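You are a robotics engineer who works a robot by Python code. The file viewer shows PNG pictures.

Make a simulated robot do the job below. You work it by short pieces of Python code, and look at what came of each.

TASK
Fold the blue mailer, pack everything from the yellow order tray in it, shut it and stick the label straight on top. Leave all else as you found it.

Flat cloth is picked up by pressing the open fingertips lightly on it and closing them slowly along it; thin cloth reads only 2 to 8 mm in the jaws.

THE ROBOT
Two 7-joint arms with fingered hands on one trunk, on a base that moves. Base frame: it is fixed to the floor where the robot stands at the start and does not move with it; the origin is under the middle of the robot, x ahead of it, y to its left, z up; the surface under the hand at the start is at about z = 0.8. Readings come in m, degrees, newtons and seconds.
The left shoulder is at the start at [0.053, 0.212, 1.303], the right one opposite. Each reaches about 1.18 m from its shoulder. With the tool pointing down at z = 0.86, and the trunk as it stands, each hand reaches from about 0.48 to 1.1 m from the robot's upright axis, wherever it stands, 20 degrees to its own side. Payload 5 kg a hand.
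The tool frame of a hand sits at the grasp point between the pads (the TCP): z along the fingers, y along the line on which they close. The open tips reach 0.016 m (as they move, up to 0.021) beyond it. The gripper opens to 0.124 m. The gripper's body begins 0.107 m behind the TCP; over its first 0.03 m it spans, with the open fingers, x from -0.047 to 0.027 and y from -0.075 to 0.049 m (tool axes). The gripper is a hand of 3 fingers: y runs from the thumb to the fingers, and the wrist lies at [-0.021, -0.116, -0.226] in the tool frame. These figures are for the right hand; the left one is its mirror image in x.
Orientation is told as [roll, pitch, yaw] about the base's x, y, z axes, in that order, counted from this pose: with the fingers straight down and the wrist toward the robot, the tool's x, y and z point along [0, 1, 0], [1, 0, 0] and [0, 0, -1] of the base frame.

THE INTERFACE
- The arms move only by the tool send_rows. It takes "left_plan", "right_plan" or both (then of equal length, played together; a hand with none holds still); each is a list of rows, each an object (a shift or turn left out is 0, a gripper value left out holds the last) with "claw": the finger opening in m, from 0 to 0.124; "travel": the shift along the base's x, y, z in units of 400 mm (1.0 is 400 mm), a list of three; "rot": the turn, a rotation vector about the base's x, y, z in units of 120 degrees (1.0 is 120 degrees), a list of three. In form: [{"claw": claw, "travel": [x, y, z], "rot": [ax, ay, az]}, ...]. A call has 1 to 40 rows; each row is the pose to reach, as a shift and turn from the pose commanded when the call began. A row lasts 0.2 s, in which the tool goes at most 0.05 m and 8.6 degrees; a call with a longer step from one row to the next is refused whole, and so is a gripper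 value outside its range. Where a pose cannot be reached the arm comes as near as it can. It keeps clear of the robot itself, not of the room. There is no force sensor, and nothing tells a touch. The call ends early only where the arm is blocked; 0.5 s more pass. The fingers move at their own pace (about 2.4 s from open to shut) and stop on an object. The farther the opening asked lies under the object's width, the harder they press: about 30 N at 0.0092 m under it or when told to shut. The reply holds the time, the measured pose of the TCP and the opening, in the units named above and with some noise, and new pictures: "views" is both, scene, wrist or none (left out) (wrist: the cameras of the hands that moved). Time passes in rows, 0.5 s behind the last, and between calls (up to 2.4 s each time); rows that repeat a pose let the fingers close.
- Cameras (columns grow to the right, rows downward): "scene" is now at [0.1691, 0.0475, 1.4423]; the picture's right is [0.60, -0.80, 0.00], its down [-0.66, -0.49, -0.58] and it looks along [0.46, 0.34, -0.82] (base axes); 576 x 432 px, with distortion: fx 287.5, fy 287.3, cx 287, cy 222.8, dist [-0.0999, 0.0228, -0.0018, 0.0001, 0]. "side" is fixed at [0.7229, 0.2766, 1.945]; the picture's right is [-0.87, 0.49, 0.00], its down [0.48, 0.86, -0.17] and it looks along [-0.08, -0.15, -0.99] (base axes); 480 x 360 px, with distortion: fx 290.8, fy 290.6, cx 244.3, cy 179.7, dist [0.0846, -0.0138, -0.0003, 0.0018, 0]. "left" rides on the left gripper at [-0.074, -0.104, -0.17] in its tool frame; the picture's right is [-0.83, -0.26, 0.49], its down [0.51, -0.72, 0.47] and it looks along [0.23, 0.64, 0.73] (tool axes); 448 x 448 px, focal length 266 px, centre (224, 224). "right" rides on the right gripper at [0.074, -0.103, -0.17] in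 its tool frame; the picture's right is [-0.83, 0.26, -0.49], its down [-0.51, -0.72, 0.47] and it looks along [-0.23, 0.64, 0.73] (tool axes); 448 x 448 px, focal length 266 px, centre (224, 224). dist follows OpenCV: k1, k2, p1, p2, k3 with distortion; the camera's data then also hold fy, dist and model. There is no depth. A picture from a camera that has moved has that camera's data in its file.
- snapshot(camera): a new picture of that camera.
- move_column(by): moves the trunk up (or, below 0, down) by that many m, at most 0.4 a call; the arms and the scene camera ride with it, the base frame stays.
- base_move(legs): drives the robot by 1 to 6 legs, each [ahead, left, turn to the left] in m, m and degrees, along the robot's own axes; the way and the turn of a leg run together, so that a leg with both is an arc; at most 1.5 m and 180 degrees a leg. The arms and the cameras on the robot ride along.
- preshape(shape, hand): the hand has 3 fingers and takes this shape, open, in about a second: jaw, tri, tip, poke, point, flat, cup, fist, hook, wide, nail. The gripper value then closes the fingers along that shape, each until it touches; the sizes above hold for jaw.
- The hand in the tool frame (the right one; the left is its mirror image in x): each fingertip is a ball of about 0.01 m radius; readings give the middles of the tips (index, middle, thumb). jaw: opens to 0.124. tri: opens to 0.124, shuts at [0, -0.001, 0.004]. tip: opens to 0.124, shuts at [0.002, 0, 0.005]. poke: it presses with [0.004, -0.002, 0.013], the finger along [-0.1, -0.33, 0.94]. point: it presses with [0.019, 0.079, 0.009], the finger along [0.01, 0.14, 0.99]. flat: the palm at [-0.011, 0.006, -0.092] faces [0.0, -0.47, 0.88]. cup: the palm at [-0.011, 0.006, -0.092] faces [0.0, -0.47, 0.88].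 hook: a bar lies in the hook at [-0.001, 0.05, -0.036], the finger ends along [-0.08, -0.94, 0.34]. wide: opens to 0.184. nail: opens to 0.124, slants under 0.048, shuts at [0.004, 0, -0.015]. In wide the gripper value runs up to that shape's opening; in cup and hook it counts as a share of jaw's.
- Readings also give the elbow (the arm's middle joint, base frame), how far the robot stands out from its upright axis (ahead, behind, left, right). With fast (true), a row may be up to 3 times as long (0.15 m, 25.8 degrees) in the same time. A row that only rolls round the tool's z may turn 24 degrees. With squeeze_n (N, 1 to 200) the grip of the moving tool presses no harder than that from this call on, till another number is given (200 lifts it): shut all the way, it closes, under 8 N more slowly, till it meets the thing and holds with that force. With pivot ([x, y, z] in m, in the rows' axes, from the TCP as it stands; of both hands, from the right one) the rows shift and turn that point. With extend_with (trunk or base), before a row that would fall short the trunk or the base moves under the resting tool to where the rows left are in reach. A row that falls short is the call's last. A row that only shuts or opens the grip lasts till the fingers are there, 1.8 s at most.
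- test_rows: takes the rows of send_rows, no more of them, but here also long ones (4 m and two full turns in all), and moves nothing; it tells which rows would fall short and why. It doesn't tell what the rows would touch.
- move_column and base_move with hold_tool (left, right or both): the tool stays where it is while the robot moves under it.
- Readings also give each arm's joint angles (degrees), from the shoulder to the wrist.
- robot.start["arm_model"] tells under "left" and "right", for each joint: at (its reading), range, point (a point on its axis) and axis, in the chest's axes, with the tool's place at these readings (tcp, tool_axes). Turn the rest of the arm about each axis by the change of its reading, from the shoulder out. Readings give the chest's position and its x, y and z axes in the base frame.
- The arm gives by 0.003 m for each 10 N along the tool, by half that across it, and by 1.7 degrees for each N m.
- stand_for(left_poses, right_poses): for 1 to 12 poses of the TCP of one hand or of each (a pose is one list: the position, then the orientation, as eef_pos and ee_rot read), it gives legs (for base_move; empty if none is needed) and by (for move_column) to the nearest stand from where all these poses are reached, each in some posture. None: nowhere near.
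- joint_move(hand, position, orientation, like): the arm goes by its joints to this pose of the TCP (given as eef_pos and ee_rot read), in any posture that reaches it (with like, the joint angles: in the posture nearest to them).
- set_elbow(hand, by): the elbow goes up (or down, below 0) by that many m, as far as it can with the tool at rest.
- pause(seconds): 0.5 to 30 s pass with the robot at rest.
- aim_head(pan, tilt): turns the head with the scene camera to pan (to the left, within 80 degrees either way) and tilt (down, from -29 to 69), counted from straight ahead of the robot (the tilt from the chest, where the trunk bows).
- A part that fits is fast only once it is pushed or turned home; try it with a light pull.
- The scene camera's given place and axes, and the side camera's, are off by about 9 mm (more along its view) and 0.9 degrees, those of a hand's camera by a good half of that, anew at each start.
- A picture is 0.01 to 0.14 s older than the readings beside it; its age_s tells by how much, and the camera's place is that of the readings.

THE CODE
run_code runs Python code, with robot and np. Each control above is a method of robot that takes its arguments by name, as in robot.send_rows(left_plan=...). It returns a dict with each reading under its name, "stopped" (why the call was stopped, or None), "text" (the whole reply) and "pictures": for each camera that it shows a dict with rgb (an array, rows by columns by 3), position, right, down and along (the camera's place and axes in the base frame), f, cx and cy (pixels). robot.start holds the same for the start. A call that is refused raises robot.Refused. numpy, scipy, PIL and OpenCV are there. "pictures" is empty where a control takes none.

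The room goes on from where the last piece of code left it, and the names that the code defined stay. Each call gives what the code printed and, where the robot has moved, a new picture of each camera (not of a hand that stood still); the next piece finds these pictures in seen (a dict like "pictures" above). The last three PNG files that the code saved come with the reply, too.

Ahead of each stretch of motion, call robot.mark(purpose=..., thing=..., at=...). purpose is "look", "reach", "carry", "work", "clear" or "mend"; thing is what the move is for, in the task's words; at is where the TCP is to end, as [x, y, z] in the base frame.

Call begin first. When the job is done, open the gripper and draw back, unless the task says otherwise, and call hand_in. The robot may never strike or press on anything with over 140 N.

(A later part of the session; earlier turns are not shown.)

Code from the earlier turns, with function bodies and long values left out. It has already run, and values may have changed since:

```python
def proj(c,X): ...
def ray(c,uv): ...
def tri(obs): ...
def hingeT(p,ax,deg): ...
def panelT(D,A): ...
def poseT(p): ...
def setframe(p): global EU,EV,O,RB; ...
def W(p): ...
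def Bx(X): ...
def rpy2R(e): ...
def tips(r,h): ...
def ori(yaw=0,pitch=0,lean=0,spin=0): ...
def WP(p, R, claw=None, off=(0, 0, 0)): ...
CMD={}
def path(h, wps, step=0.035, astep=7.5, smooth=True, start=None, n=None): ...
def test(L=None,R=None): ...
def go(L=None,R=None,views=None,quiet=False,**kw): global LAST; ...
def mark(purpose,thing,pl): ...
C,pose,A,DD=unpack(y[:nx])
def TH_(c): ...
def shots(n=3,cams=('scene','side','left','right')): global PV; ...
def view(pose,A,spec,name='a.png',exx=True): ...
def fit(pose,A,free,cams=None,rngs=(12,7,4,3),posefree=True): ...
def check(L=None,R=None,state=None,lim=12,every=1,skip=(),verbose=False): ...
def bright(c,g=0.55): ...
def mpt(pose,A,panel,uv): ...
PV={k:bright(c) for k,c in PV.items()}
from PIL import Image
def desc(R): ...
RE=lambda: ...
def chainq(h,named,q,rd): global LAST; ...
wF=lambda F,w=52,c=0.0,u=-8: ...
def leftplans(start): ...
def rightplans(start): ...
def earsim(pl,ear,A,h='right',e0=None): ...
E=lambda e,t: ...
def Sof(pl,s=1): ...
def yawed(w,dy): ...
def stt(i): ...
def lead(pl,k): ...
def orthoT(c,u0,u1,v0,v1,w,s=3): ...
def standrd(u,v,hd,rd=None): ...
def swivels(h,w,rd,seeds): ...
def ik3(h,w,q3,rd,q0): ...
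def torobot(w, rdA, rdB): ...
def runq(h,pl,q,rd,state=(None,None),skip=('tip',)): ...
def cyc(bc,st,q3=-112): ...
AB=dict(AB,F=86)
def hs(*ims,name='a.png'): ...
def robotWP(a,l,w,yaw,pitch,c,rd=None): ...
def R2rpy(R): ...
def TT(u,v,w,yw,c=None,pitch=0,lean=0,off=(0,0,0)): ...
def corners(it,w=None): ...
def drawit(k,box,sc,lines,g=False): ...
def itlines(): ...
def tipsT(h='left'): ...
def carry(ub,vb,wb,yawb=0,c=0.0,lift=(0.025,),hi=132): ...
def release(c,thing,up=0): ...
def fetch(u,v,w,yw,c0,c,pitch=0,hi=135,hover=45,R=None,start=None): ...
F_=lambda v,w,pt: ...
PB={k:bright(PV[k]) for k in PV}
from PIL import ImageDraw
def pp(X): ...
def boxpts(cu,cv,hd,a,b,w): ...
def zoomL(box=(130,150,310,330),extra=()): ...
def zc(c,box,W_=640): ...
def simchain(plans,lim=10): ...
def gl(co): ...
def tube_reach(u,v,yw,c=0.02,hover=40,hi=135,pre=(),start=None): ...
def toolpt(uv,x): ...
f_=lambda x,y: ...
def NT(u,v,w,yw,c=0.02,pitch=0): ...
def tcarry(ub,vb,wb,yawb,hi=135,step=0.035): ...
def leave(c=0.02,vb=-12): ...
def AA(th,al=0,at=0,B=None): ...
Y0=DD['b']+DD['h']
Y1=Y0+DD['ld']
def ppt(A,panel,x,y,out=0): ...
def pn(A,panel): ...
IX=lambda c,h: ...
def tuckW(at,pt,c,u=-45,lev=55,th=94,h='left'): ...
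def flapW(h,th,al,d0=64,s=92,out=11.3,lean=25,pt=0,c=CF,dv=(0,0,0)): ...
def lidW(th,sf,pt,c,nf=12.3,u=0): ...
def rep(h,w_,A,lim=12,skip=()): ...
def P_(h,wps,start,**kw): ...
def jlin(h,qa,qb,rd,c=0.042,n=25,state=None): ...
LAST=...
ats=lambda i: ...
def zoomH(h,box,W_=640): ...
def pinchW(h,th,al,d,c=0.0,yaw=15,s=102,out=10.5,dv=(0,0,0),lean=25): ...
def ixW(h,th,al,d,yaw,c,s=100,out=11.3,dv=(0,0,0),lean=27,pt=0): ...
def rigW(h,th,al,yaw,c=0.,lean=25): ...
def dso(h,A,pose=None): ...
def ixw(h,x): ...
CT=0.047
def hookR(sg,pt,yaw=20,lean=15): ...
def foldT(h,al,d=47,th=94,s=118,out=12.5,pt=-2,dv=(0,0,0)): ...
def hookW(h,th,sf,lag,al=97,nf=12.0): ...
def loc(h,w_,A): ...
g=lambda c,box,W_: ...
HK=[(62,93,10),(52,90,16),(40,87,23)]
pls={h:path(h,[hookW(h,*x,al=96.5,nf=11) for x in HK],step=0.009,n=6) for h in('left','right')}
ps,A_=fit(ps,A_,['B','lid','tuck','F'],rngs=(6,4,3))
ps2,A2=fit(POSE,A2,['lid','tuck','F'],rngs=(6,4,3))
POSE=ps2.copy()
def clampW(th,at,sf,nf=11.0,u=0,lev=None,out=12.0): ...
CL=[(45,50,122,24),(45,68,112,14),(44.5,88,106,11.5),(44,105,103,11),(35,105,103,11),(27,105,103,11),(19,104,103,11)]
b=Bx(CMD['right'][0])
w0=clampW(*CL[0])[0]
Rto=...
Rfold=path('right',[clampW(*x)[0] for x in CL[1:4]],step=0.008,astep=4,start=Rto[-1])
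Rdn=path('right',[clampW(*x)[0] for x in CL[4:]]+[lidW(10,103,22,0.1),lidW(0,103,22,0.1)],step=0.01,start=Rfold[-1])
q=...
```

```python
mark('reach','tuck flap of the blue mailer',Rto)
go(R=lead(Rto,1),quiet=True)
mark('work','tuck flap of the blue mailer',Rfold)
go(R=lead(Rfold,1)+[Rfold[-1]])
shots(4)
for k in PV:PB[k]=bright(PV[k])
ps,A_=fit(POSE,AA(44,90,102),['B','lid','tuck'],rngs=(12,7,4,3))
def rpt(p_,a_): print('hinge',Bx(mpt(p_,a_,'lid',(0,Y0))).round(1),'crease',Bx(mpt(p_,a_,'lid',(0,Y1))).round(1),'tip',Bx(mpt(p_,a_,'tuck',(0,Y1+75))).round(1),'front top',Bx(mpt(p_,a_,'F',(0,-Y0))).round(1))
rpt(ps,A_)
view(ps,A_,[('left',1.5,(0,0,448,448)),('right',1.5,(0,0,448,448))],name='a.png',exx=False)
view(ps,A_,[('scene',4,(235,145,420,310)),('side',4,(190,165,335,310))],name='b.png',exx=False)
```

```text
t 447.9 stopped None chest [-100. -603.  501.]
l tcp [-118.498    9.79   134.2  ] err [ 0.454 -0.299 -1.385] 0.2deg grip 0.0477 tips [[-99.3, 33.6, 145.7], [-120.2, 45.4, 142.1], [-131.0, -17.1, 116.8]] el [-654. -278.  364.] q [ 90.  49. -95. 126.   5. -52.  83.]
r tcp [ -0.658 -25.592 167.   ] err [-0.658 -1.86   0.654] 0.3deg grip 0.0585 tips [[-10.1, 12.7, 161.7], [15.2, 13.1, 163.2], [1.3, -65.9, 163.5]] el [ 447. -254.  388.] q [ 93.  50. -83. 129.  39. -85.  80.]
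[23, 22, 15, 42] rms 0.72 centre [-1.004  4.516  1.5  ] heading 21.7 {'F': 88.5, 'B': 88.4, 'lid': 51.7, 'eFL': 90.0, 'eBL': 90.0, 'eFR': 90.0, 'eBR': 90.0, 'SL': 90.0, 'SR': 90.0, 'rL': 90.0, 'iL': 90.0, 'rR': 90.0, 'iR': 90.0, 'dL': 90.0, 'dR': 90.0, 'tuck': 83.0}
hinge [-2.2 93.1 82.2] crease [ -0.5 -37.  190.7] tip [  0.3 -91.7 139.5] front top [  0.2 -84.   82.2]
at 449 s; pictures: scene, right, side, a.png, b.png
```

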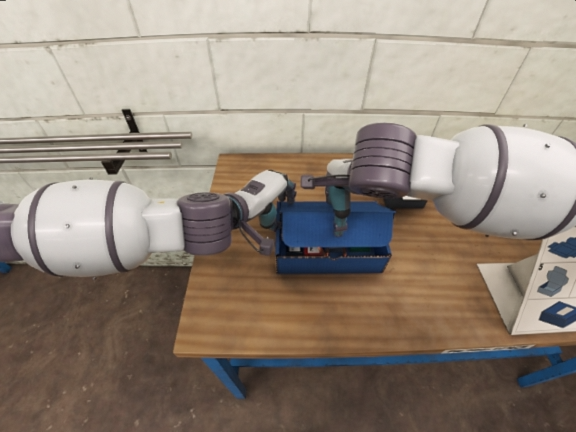

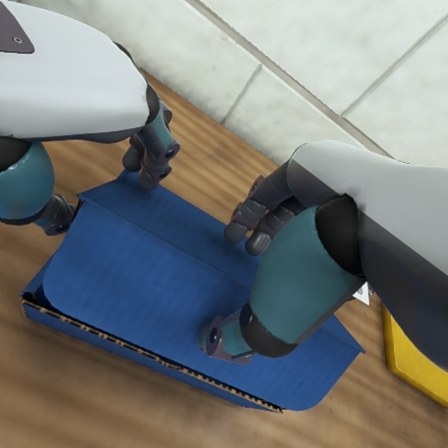

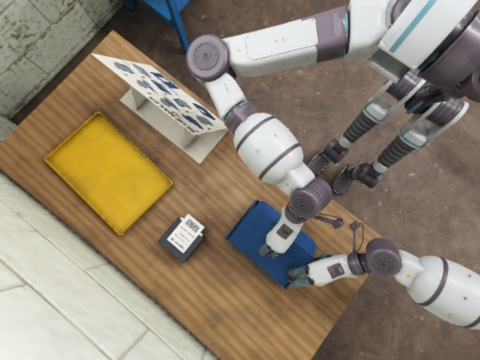

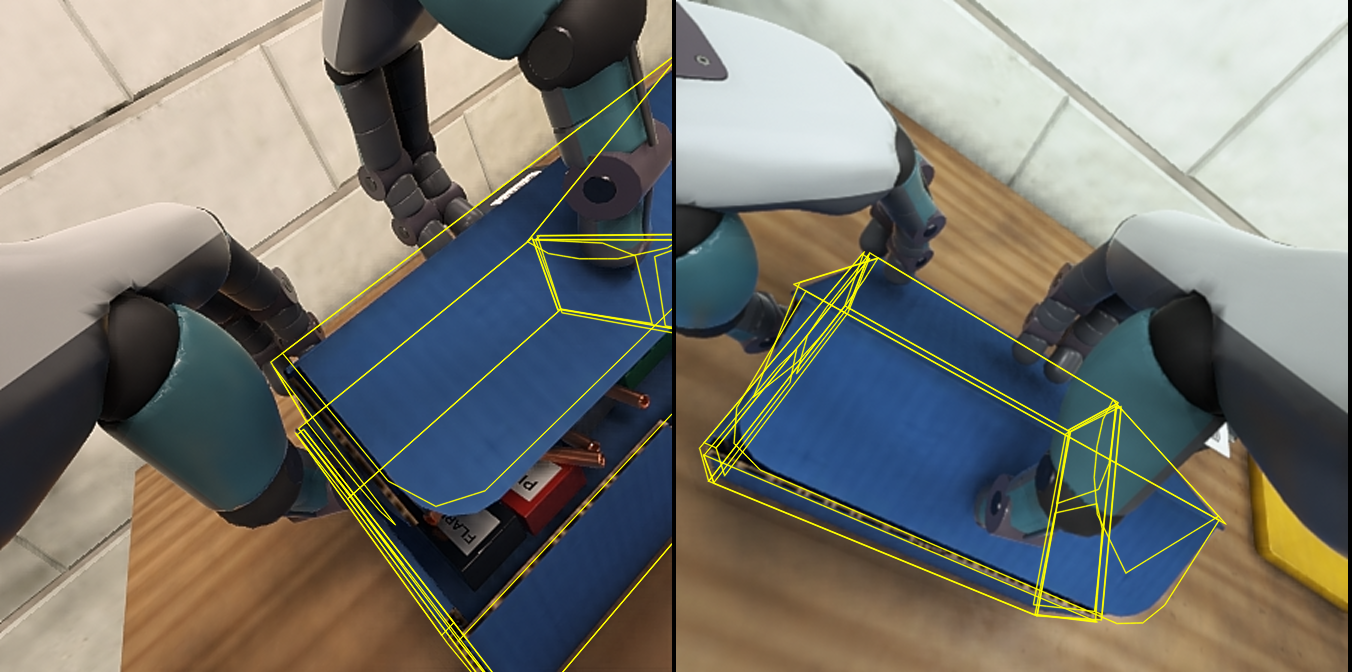

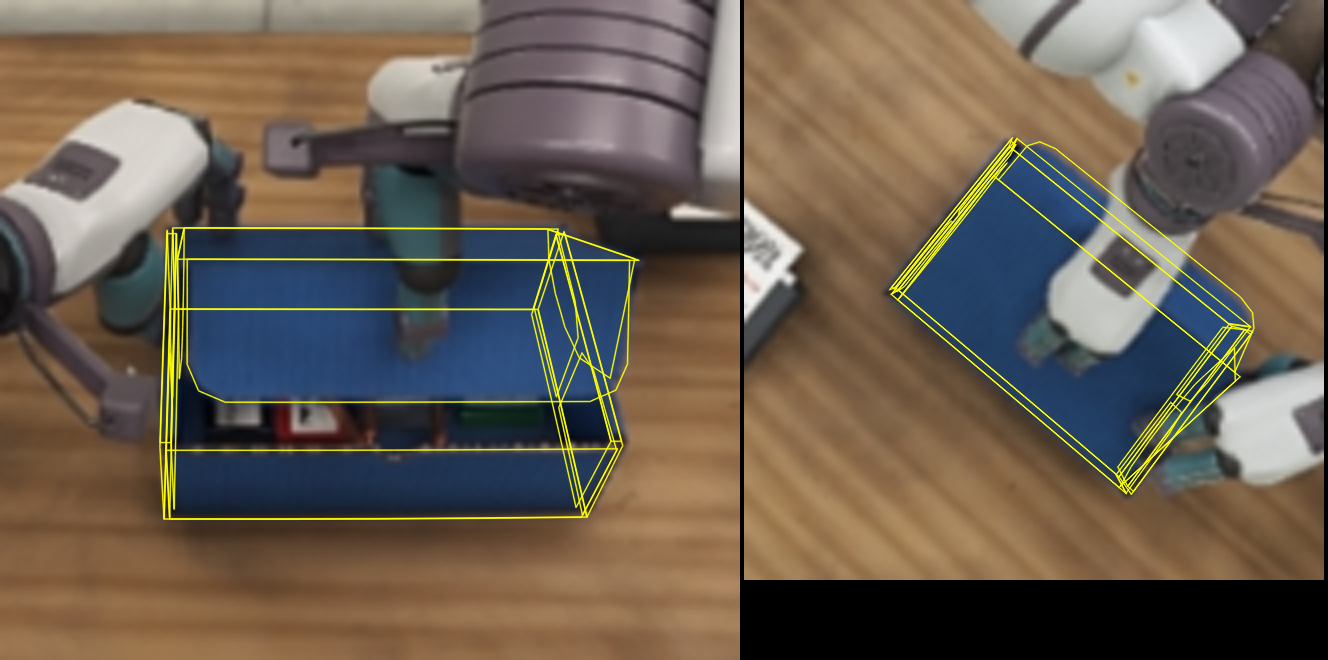

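```python
for th,at,B_ in[(38,88,88),(36,90,85),(40,86,85)]:
    ps,A_=fit(ps,AA(th,92,at,B=B_),['B','lid','tuck'],rngs=(7,4,3));rpt(ps,A_)
for h in('left','right'):
    for pan,y0 in(('lid',Y0),('tuck',Y1)):
        Mi=np.linalg.inv(poseT(ps)@panelT(DD,A_)[pan]);X=tips(LAST,h)@Mi[:3,:3].T+Mi[:3,3];print('  ',h,pan,np.c_[X[:,0],X[:,1]-y0,-X[:,2]].round(1).tolist())
print(LAST['right_fingertips'],CMD['right'][2])
view(ps,A_,[('left',1.5,(0,0,448,448)),('right',1.5,(0,0,448,448))],name='a.png',exx=False)
hs(zc(PB['left'],(150,30,448,448),560),zc(PB['right'],(0,150,400,448),800),name='b.png')
```

```text
[25, 19, 14, 42] rms 0.67 centre [-1.561  4.55   1.5  ] heading 21.6 {'F': 88.5, 'B': 87.0, 'lid': 53.8, 'eFL': 90.0, 'eBL': 90.0, 'eFR': 90.0, 'eBR': 90.0, 'SL': 90.0, 'SR': 90.0, 'rL': 90.0, 'iL': 90.0, 'rR': 90.0, 'iR': 90.0, 'dL': 92.0, 'dR': 92.0, 'tuck': 81.5}
hinge [-2.6 95.2 82.1] crease [ -1.1 -36.1 189.2] tip [ -0.4 -91.6 138.8] front top [ -0.5 -83.9  82.2]
[26, 18, 15, 41] rms 0.66 centre [-1.754  4.582  1.5  ] heading 21.6 {'F': 88.5, 'B': 86.2, 'lid': 54.9, 'eFL': 90.0, 'eBL': 90.0, 'eFR': 90.0, 'eBR': 90.0, 'SL': 90.0, 'SR': 90.0, 'rL': 90.0, 'iL': 90.0, 'rR': 90.0, 'iR': 90.0, 'dL': 92.0, 'dR': 92.0, 'tuck': 80.7}
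hinge [-2.9 96.3 82. ] crease [ -1.3 -35.6 188.4] tip [ -0.6 -91.5 138.5] front top [ -0.7 -83.9  82.2]
[26, 18, 15, 42] rms 0.70 centre [-1.028  4.488  1.5  ] heading 21.6 {'F': 88.5, 'B': 87.9, 'lid': 52.5, 'eFL': 90.0, 'eBL': 90.0, 'eFR': 90.0, 'eBR': 90.0, 'SL': 90.0, 'SR': 90.0, 'rL': 90.0, 'iL': 90.0, 'rR': 90.0, 'iR': 90.0, 'dL': 92.0, 'dR': 92.0, 'tuck': 82.5}
hinge [-2.1 93.8 82.1] crease [ -0.5 -36.7 190.2] tip [  0.1 -91.7 139.2] front top [  0.  -84.   82.2]
   left lid [[-97.9, 86.0, 11.3], [-118.7, 74.4, 16.2], [-130.2, 106.3, -43.0]]
   left tuck [[-97.9, -22.2, -81.2], [-118.7, -28.5, -92.1], [-130.2, 34.4, -68.2]]
   right lid [[-9.0, 113.1, 9.6], [16.3, 114.1, 10.8], [1.5, 175.0, -39.2]]
   right tuck [[-9.0, -16.9, -54.6], [16.3, -18.0, -53.5], [1.5, 39.5, 0.3]]
[[0.0093, 0.0383, 0.0054], [-0.016, 0.0386, 0.0039], [-0.0018, -0.0403, 0.0034]] 0.06870199649975549
at 449 s; pictures: a.png, b.png
```

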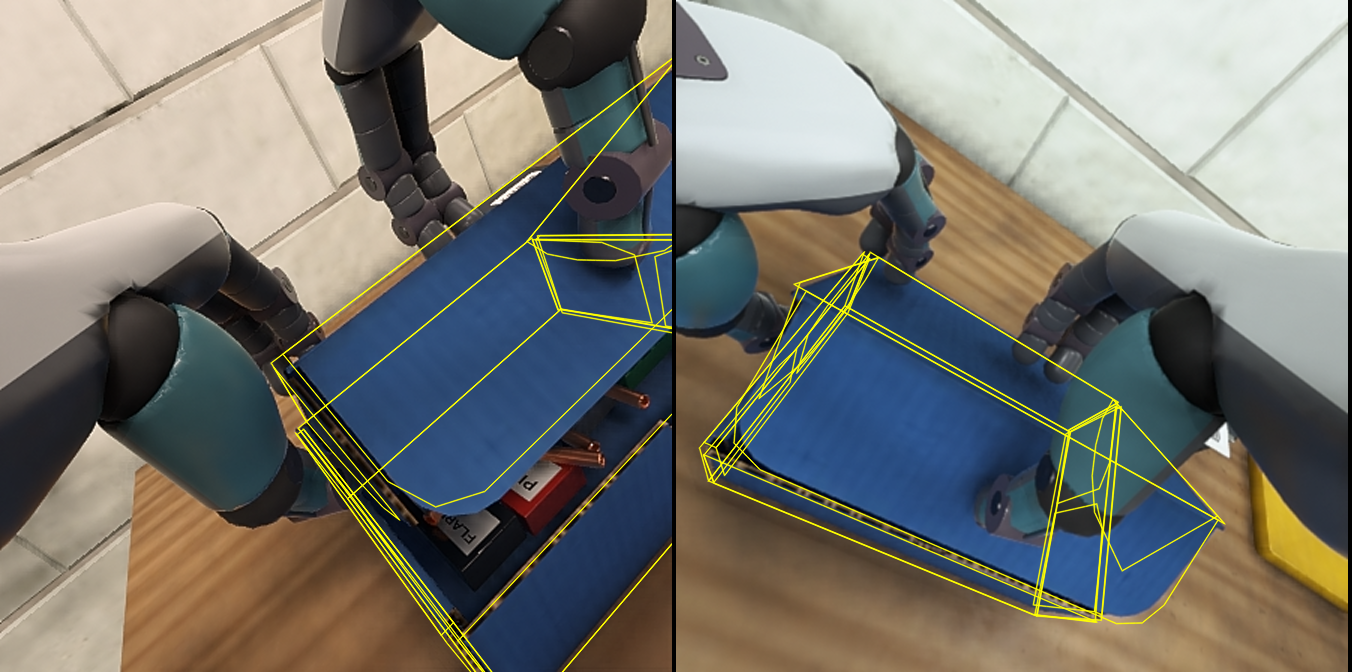

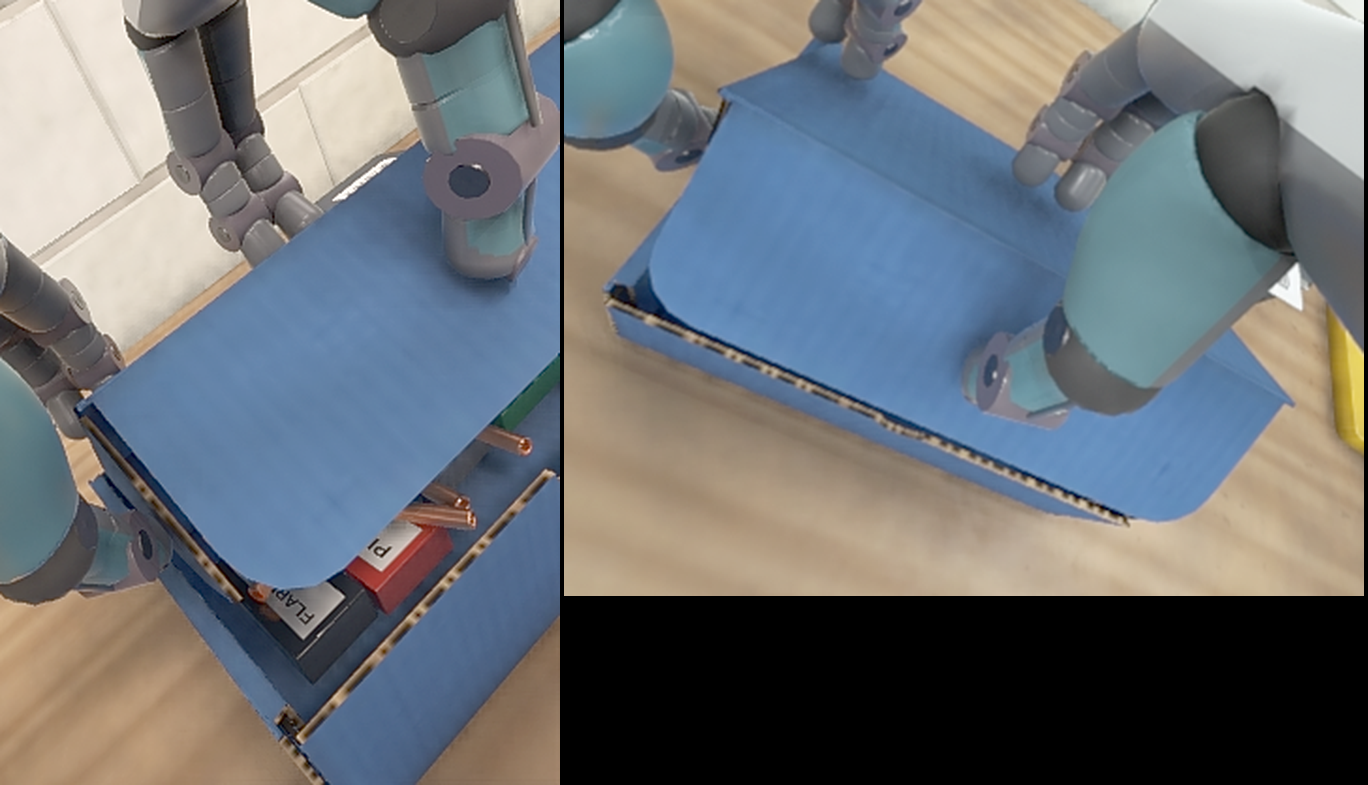

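```python
cl_,cr_,cs_=PV['left'],PV['right'],PV['scene']
L_=lambda x,y:np.array([150+x/1.879-0.5,30+y/1.879-0.5]);R__=lambda x,y:np.array([(x-564)/2-0.5,150+y/2-0.5]);S__=lambda x,y:np.array([235+x/4-0.5,145+y/4-0.5])
X,e=tri([(cl_,L_(82,405)),(cr_,R__(720,92))]);print('lid FL corner',Bx(X).round(1),e)
X,e=tri([(cs_,S__(639,260)),(cr_,R__(1294,403))]);print('lid FR corner',Bx(X).round(1),e)
X,e=tri([(cl_,L_(293,743)),(cr_,R__(606,298))]);print('front wall top L',Bx(X).round(1),e)
def lineVW(obs):
    # a line along u: intersect the rays' (v,w) projections
    A=[];b=[]
    for c,uv in obs:
        o=Bx(np.array(c['position']));d=RB.T@ray(c,uv)[0];n=np.array([-d[2],d[1]]);n/=np.linalg.norm(n);A.append(n);b.append(n@o[1:])
    x=np.linalg.lstsq(np.array(A),np.array(b),rcond=None)[0];return x.round(1),(np.array(A)@x-b).round(1)
print('tuck edge',lineVW([(cl_,L_(352,563)),(cl_,L_(558,355)),(cr_,R__(700,322)),(cr_,R__(900,412)),(cr_,R__(1130,518))]))
print('front top',lineVW([(cl_,L_(310,728)),(cl_,L_(548,478)),(cr_,R__(650,316)),(cr_,R__(1100,508))]))
print('crease',lineVW([(cl_,L_(110,385)),(cl_,L_(410,150)),(cr_,R__(790,135)),(cr_,R__(1040,262))]))
print(Bx(np.array(cl_['position'])),Bx(np.array(cr_['position'])),Bx(tips(LAST,'right')))
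```

```text
lid FL corner [-119.9  -40.5  186. ] [3.233658550327705, 2.9992876721293618]
lid FR corner [121.  -36.6 190.7] [0.5440262320510575, 1.4107291136727726]
front wall top L [-130.   -82.1   77.7] [2.234133026926681, 1.5185399169041573]
tuck edge (array([-85.2, 121.9]), array([ 0.9, -0.8, -0.1, -0.3,  0.3]))
front top (array([-76.8,  66.2]), array([ 0.5, -0.4,  1.8, -1.9]))
crease (array([-37.5, 184.3]), array([ 0.8, -0.7,  2. , -2.1]))
[-126.171 -170.006  243.62 ] [ -76.414 -133.187  339.286] [[-10.113  12.677 161.651]
 [ 15.183  13.083 163.195]
 [  1.32  -65.878 163.533]]
at 449 s; pictures: none, as the robot has not moved
```

```python
cam=PV['right'];Rt=rpy2R(LAST['right_ee_rot']);pt=np.array(LAST['right_eef_pos'])
im=zoomH('right',(170,190,330,380),700);I=Image.fromarray(im);d=ImageDraw.Draw(I);sc=700/160
for t in ([9,44.2,5],[-16,44.5,4.5],[0,-45,2.5]):
    X=pt+Rt@np.array(t)/1000;x,y=((proj(cam,X[None])+0.5-np.array([170,190]))*sc)[0];r=sc*266*0.01/np.dot(X-cam['position'],cam['along']);d.ellipse([x-r,y-r,x+r,y+r],outline=(0,255,0))
cam=PV['left'];im2=zc(PB['left'],(250,70,448,220),700);J=Image.fromarray(im2);d=ImageDraw.Draw(J);sc=700/198
for ts,col in(([[9,44.2,5],[-16,44.5,4.5],[0,-45,2.5]],(0,255,0)),(np.array(LAST['right_fingertips'])*1000,(255,0,0))):
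    for t in ts:
        X=pt+Rt@np.array(t)/1000;x,y=((proj(cam,X[None])+0.5-np.array([250,70]))*sc)[0];r=sc*266*0.01/np.dot(X-cam['position'],cam['along']);d.ellipse([x-r,y-r,x+r,y+r],outline=col)
hs(np.array(I),np.array(J),name='a.png')
```

```text
at 449 s; pictures: a.png
```

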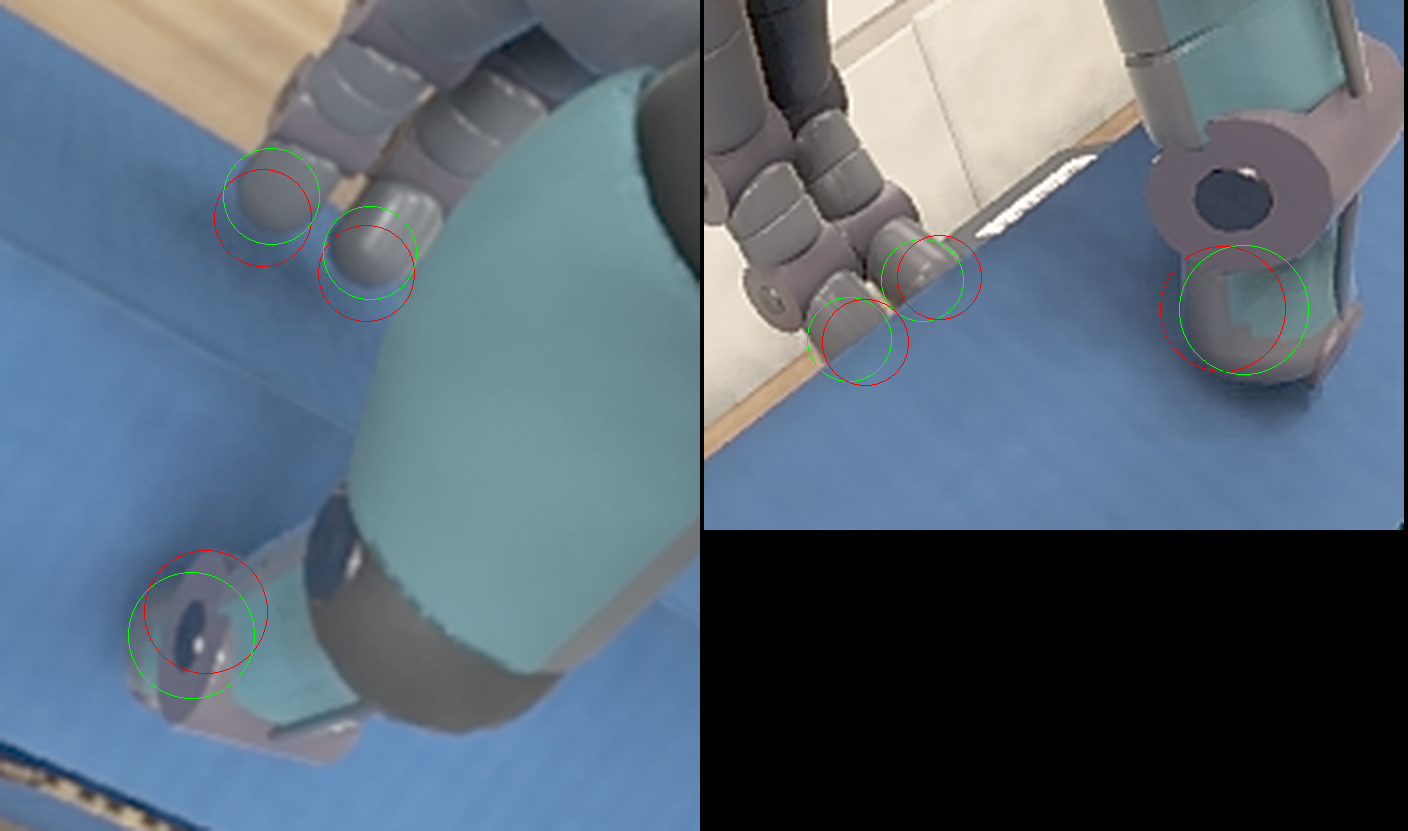

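```python
POSE=ps.copy();setframe(POSE);AB.update(B=87.5)
CC=CMD['right'][2]
def clampC(th,at,lev,nf=10.5,out=12.5,c=None,u=0):
    c=CC if c is None else c;A=AA(th,90,at);T=ppt(A,'tuck',u,Y1+lev,out);n_=pn(A,'lid');H=ppt(A,'lid',u,Y0);es=(ppt(A,'lid',u,Y1)-H)/DD['ld']
    D=c*1000+20.5;dn=nf-(T-H)@n_;d=dn*n_-np.sqrt(D*D+2.3**2-dn*dn)*es
    pt=np.degrees(np.arctan2(d[2],d[1])+np.arctan2(2.3,D))
    return WP(T,ori(pitch=pt),c,TH_(c)),pt,(T+d-H)@es
print('now',Bx(CMD['right'][0]).round(1),Bx(CMD['right'][0]+CMD['right'][1]@np.array(TH_(CC))/1000).round(1))
for x in[(39,88,42),(36,97,41),(33,105,40),(27,104,40),(18,102,40)]:
    w_,pt,sf=clampC(*x);print(x,'pitch %.1f sf %.0f'%(pt,sf),Bx(w_[0]).round(1),Bx(w_[0]+w_[1]@np.array(TH_(CC))/1000).round(1),rep('right',w_,AA(x[0],90,x[1]),lim=8),'tip',ppt(AA(x[0],90,x[1]),'tuck',0,Y1+75).round())
b=Bx(CMD['left'][0]);vb=ppt(AA(39),'B',0,DD['b']+60,11.5)[1];print(vb,b)
STOP=WP((-35,vb,61),hookR(-1,0,84,14),CT,IX(CT,'left'))
Ls=path('left',[WP(b+(-14,14,10),CMD['left'][1],CT)+(0.02,),WP((-140,85,150),hookR(-1,12,42,15),CT),WP((-92,128,118),hookR(-1,0,74,14),CT),WP(Bx(STOP[0])+(0,9,12),STOP[1],CT),STOP+(0.008,)],step=0.03)
print(len(Ls));check(L=Ls,state=(POSE,AA(39,90,88)),lim=9,verbose=5)
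print(Bx(STOP[0]+STOP[1]@np.array(TH_(CT))/1000));test(L=Ls)
```

```text
now [  0.7 -28.2 166.3] [  0.1 -73.1 163.7]
(39, 88, 42) pitch -1.8 sf 111 [  0.  -33.9 166.3] [  0.  -78.8 165.3] {'lid': (-1, 'ixtip'), 'tuck': (1, 'thtip')} tip [ -0. -91. 132.]
(36, 97, 41) pitch 1.7 sf 105 [  0.  -33.2 155.7] [  0.  -78.  151.9] {'lid': (-1, 'ixtip'), 'tuck': (1, 'thtip')} tip [  0. -84. 116.]
(33, 105, 40) pitch 4.4 sf 99 [  0.  -31.9 146.2] [  0.  -76.5 140.2] {'lid': (-1, 'ixtip'), 'tuck': (1, 'thtip')} tip [  0. -75. 103.]
(27, 104, 40) pitch 10.4 sf 100 [  0.  -38.6 133.4] [  0.  -82.3 122.9] {'lid': (-1, 'ixtip'), 'tuck': (1, 'thtip')} tip [  0. -78.  86.]
(18, 102, 40) pitch 19.3 sf 101 [ -0.  -46.4 113.2] [ -0.  -87.9  96. ] {'F': (2, 'thtip'), 'lid': (-1, 'ixtip'), 'tuck': (1, 'thtip')} tip [  0. -79.  60.]
100.48280433537168 [-117.848    7.028  135.585]
13
0  l q[ 92  50 -94 125   7 -50  82] el[-317    5  375] l:thtip-dL 9 r:mdtip-lid 4 r:thtip-tuck -4
1  r:mdtip-lid 4 r:thtip-tuck -4
2  r:mdtip-lid 4 r:thtip-tuck -4
3  r:mdtip-lid 4 r:thtip-tuck -4
4  r:mdtip-lid 4 r:thtip-tuck -4
5  l q[ 121   37 -120   97  104  -22    0] el[-238   90  537] r:mdtip-lid 4 r:thtip-tuck -4
6  r:mdtip-lid 4 r:thtip-tuck -4
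7  r:mdtip-lid 4 r:thtip-tuck -4
8  r:mdtip-lid 4 r:thtip-tuck -4
9  r:mdtip-lid 4 r:thtip-tuck -4
10  l q[ 103   22 -101   68  127  -56  -50] el[-124  141  416] r:mdtip-lid 4 r:thtip-tuck -4
11  l:ixtip-B 5 l:ixdip-lid 8 r:mdtip-lid 4 r:thtip-tuck -4
12  l q[ 102   23 -102   69  126  -55  -51] el[-128  138  410] l:ixtip-B 0 l:thip-lid 2 l:thip-dL 7 r:mdtip-lid 4 r:thtip-tuck -4
[-102.591  102.597   60.569]
every row is in reach
left fingertips at the last pose, as now bent (base frame): [[0.748, 0.43, 0.86], [0.768, 0.44, 0.854], [0.723, 0.493, 0.859]]
at 449 s; pictures: scene, side
```

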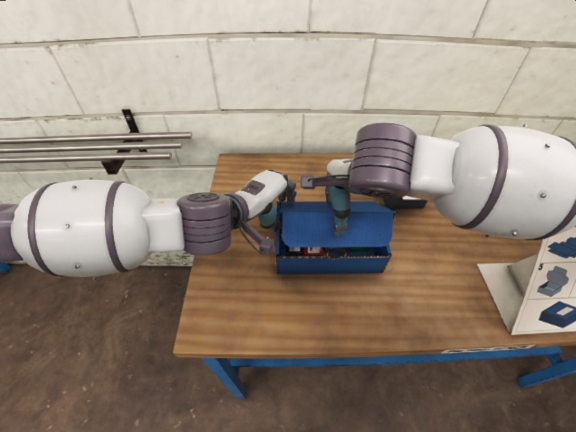

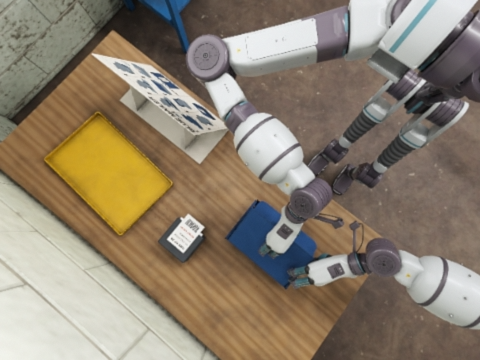

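```python
q0=np.array(LAST['left_joint angles'])
for m1,m2,m3 in[((12,42,15),(0,74,14),(0,84,14)),((2,40,6),(0,70,8),(0,84,12)),((-5,35,2),(-3,65,6),(0,84,12))]:
    STOP=WP((-35,vb+0.5,61),hookR(-1,*m3),CT,IX(CT,'left'))
    Ls=path('left',[WP(b+(-16,14,10),hookR(-1,20,22,14),CT)+(0.02,),WP((-148,85,150),hookR(-1,*m1),CT),WP((-98,130,118),hookR(-1,*m2),CT),WP(Bx(STOP[0])+(0,9,12),STOP[1],CT),STOP+(0.008,)],step=0.03)
    q,m=runq('left',Ls,q0,LAST,state=(POSE,AA(39,90,88)));print(len(Ls),m,q.round())
check(L=Ls,state=(POSE,AA(39,90,88)),lim=3,verbose=3)
```

```text
13 margin 19(j4) |q6|min 20 el_w 393..533 {'lid': (2, 'thip'), 'tuck': (29, 'thmcp'), 'dL': (7, 'thip')}  [ 101.   23. -100.   69.  125.  -55.  -50.]
13 margin 19(j4) |q6|min 33 el_w 393..512 {'lid': (2, 'thip'), 'tuck': (29, 'thmcp'), 'dL': (6, 'thip')}  [100.  24. -97.  71. 120. -55. -48.]
14 margin 19(j4) |q6|min 40 el_w 382..502 {'lid': (2, 'thip'), 'tuck': (29, 'thmcp'), 'dL': (6, 'thip')}  [ 98.  24. -93.  71. 117. -57. -47.]
0  l q[ 95  49 -96 124  16 -50  79] el[-313   16  393] r:thtip-tuck -4
1  r:thtip-tuck -4
2  r:thtip-tuck -4
3  l q[ 112   43 -106  109   60  -43   49] el[-275   65  486] r:thtip-tuck -4
4  r:thtip-tuck -4
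5  r:thtip-tuck -4
6  l q[ 112   35 -105   92   92  -40    8] el[-223  101  483] r:thtip-tuck -4
7  r:thtip-tuck -4
8  r:thtip-tuck -4
9  l q[103  29 -97  78 111 -49 -29] el[-174  122  423] r:thtip-tuck -4
10  r:thtip-tuck -4
11  r:thtip-tuck -4
12  l q[ 98  24 -93  70 117 -57 -47] el[-133  131  384] r:thtip-tuck -4
13  l q[ 98  24 -93  71 117 -57 -47] el[-137  129  382] l:ixtip-B 1 l:thip-lid 2 r:thtip-tuck -4
at 449 s; pictures: none, as the robot has not moved
```

```python
mark('reach','back wall of the blue mailer',Ls)
go(L=Ls,quiet=True)
Rf=path('right',[clampC(36,97,41,out=8.5)[0],clampC(32,105,40,out=8.5)[0]],step=0.007)
print(len(Rf));mark('work','tuck flap of the blue mailer',Rf)
go(R=Rf)
shots(4)
for k in PV:PB[k]=bright(PV[k])
ps,A_=fit(POSE,AA(32,90,103),['B','lid','tuck'],rngs=(10,6,4,3));rpt(ps,A_)
view(ps,A_,[('left',1.5,(0,0,448,448)),('right',1.5,(0,0,448,448))],name='a.png',exx=False)
view(ps,A_,[('scene',4,(235,145,420,310)),('side',4,(190,165,335,310))],name='b.png',exx=False)
Image.fromarray(zc(PB['right'],(0,170,448,448),1300)).save('c.png')
```

```text
4
t 453.2 stopped None chest [-107. -607.  502.]
l tcp [-68.406 108.747  63.6  ] err [0.427 1.569 0.265] 0.2deg grip 0.0466 tips [[-34.2, 103.5, 59.7], [-37.7, 126.7, 55.2], [-102.8, 104.1, 60.0]] el [-482. -152.  379.] q [ 97.  24. -92.  70. 116. -57. -47.]
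r tcp [ -0.401 -31.105 144.   ] err [-0.401 -1.982  1.767] 0.3deg grip 0.0692 tips [[-9.7, 13.2, 141.7], [15.7, 13.3, 142.6], [-0.5, -77.1, 136.5]] el [ 449. -275.  374.] q [ 90.  51. -85. 131.  31. -83.  82.]
[31, 12, 6, 73] rms 0.73 centre [-0.076  5.076  1.5  ] heading 21.9 {'F': 88.5, 'B': 91.6, 'lid': 57.2, 'eFL': 90.0, 'eBL': 90.0, 'eFR': 90.0, 'eBR': 90.0, 'SL': 90.0, 'SR': 90.0, 'rL': 90.0, 'iL': 90.0, 'rR': 90.0, 'iR': 90.0, 'dL': 90.0, 'dR': 90.0, 'tuck': 95.1}
hinge [-0.4 89.3 82.2] crease [  0.2 -55.6 170.1] tip [  0.3 -88.7 102.8] front top [  0.3 -83.4  82.2]
at 453 s; pictures: scene, right, left, side, a.png, b.png, c.png
```

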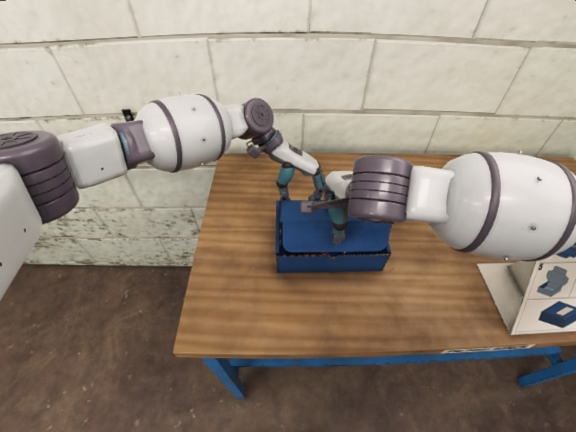

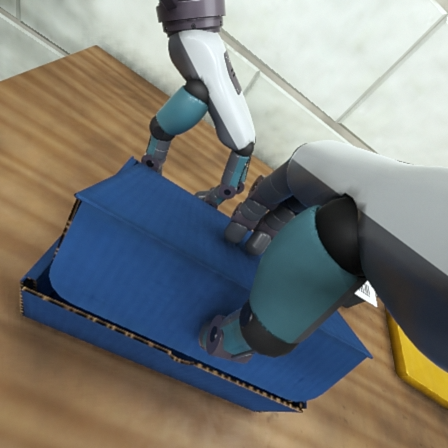

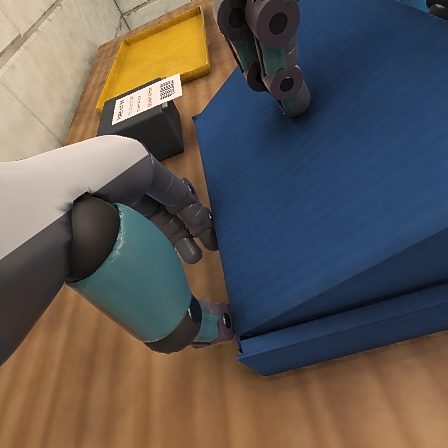

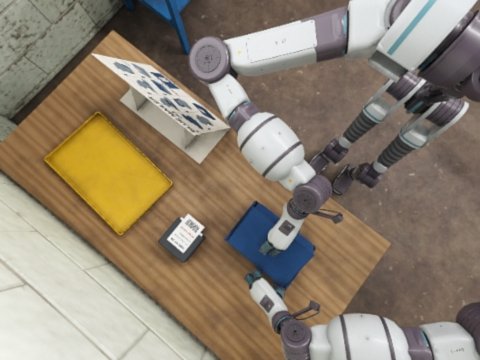

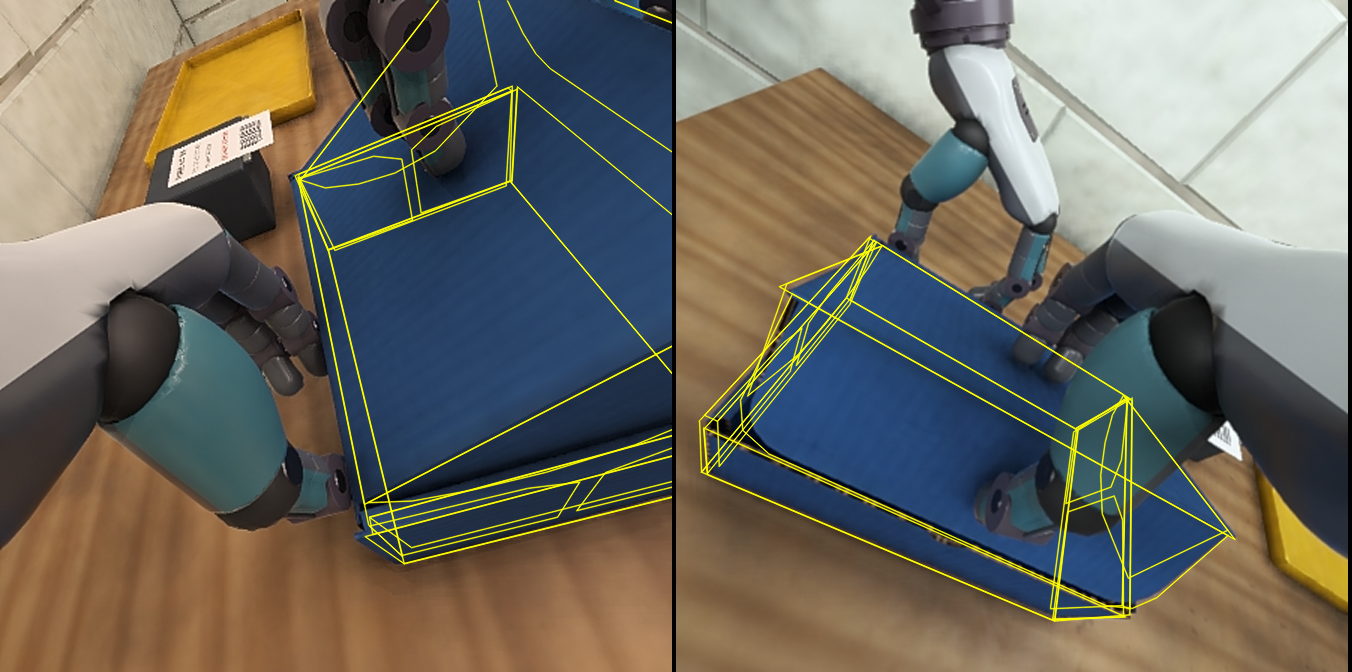

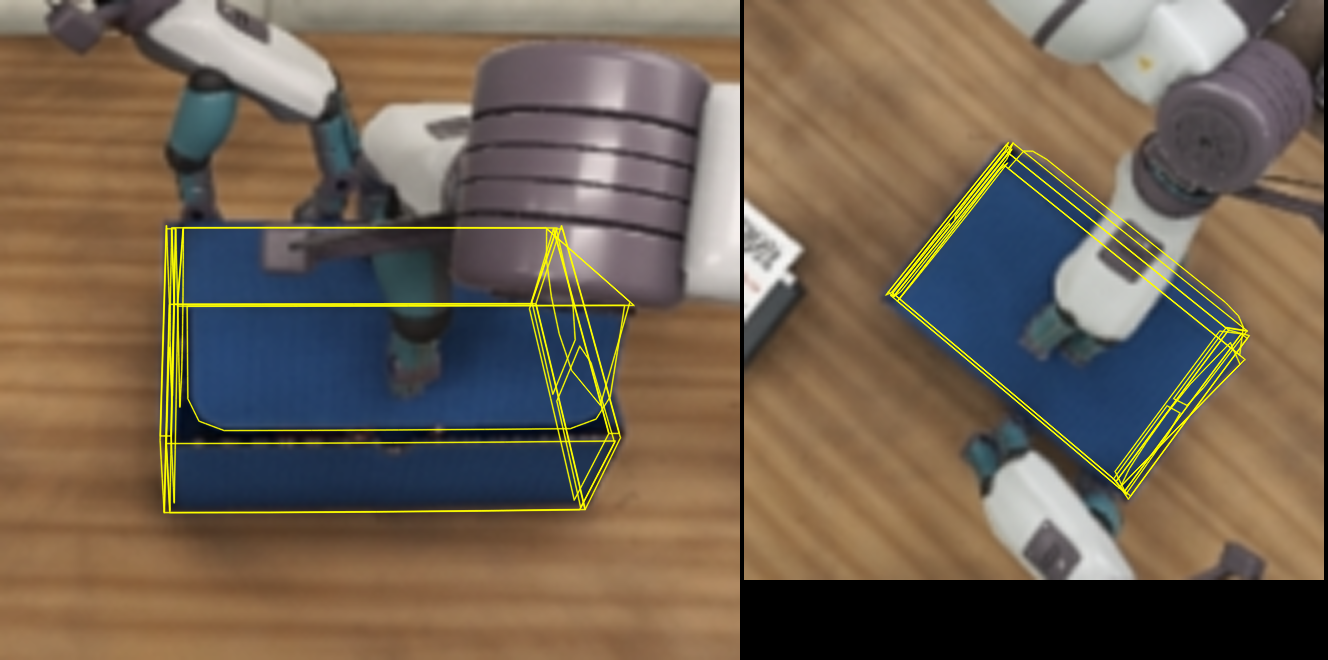

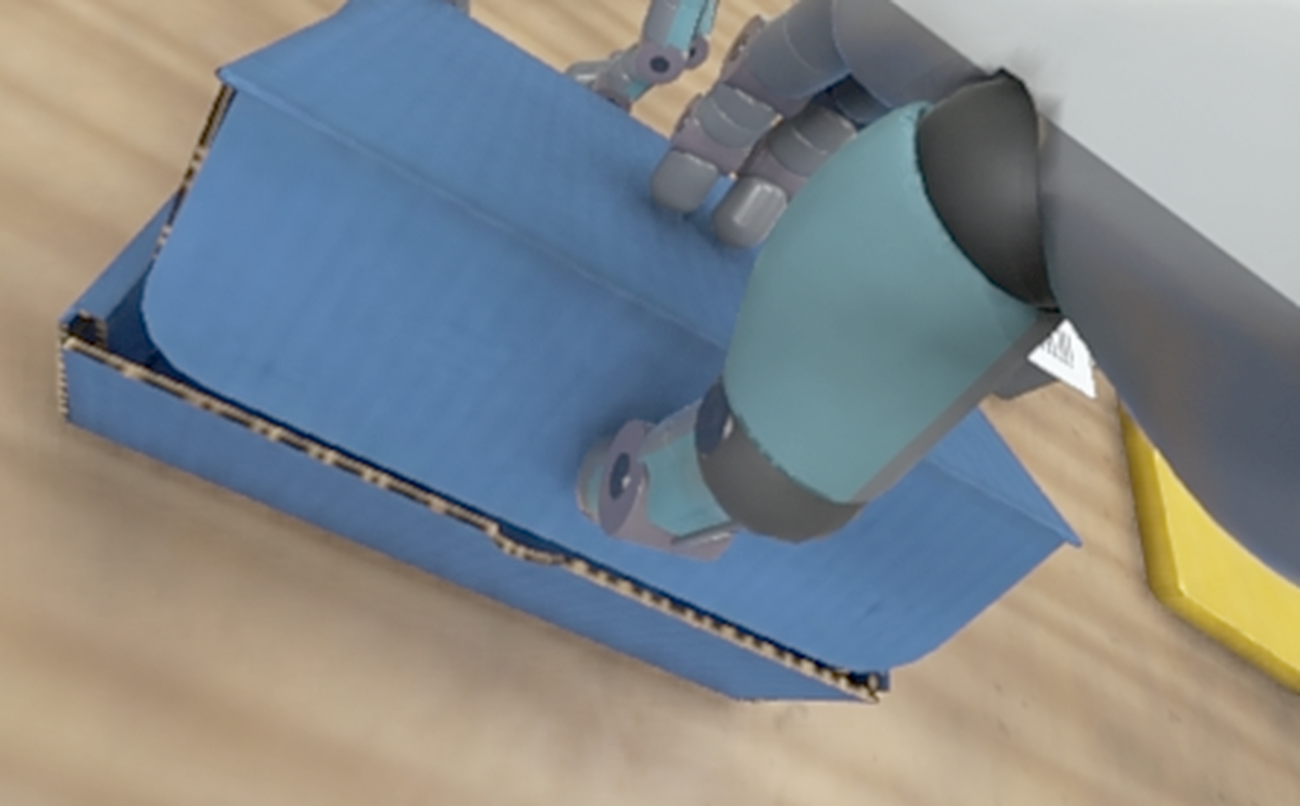

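```python
def Tfull(z):
    M=poseT(np.array([*W((z[0],z[1],1.5)),POSE[3]+z[2]]));return M@hingeT([0,DD['b'],0],[-1,0,0],z[3])
cR=lambda x,y:np.array([x/2.902-0.5,170+y/2.902-0.5]);cS=lambda x,y:np.array([235+x/4-0.5,145+y/4-0.5])
Image.fromarray(zc(PB['left'],(170,60,448,400),900)).save('a.png')
Image.fromarray(zc(PB['scene'],(265,190,405,285),1260)).save('b.png')
Image.fromarray(zc(PB['side'],(215,190,325,300),880)).save('c.png')
```

```text
at 453 s; pictures: a.png, b.png, c.png
```

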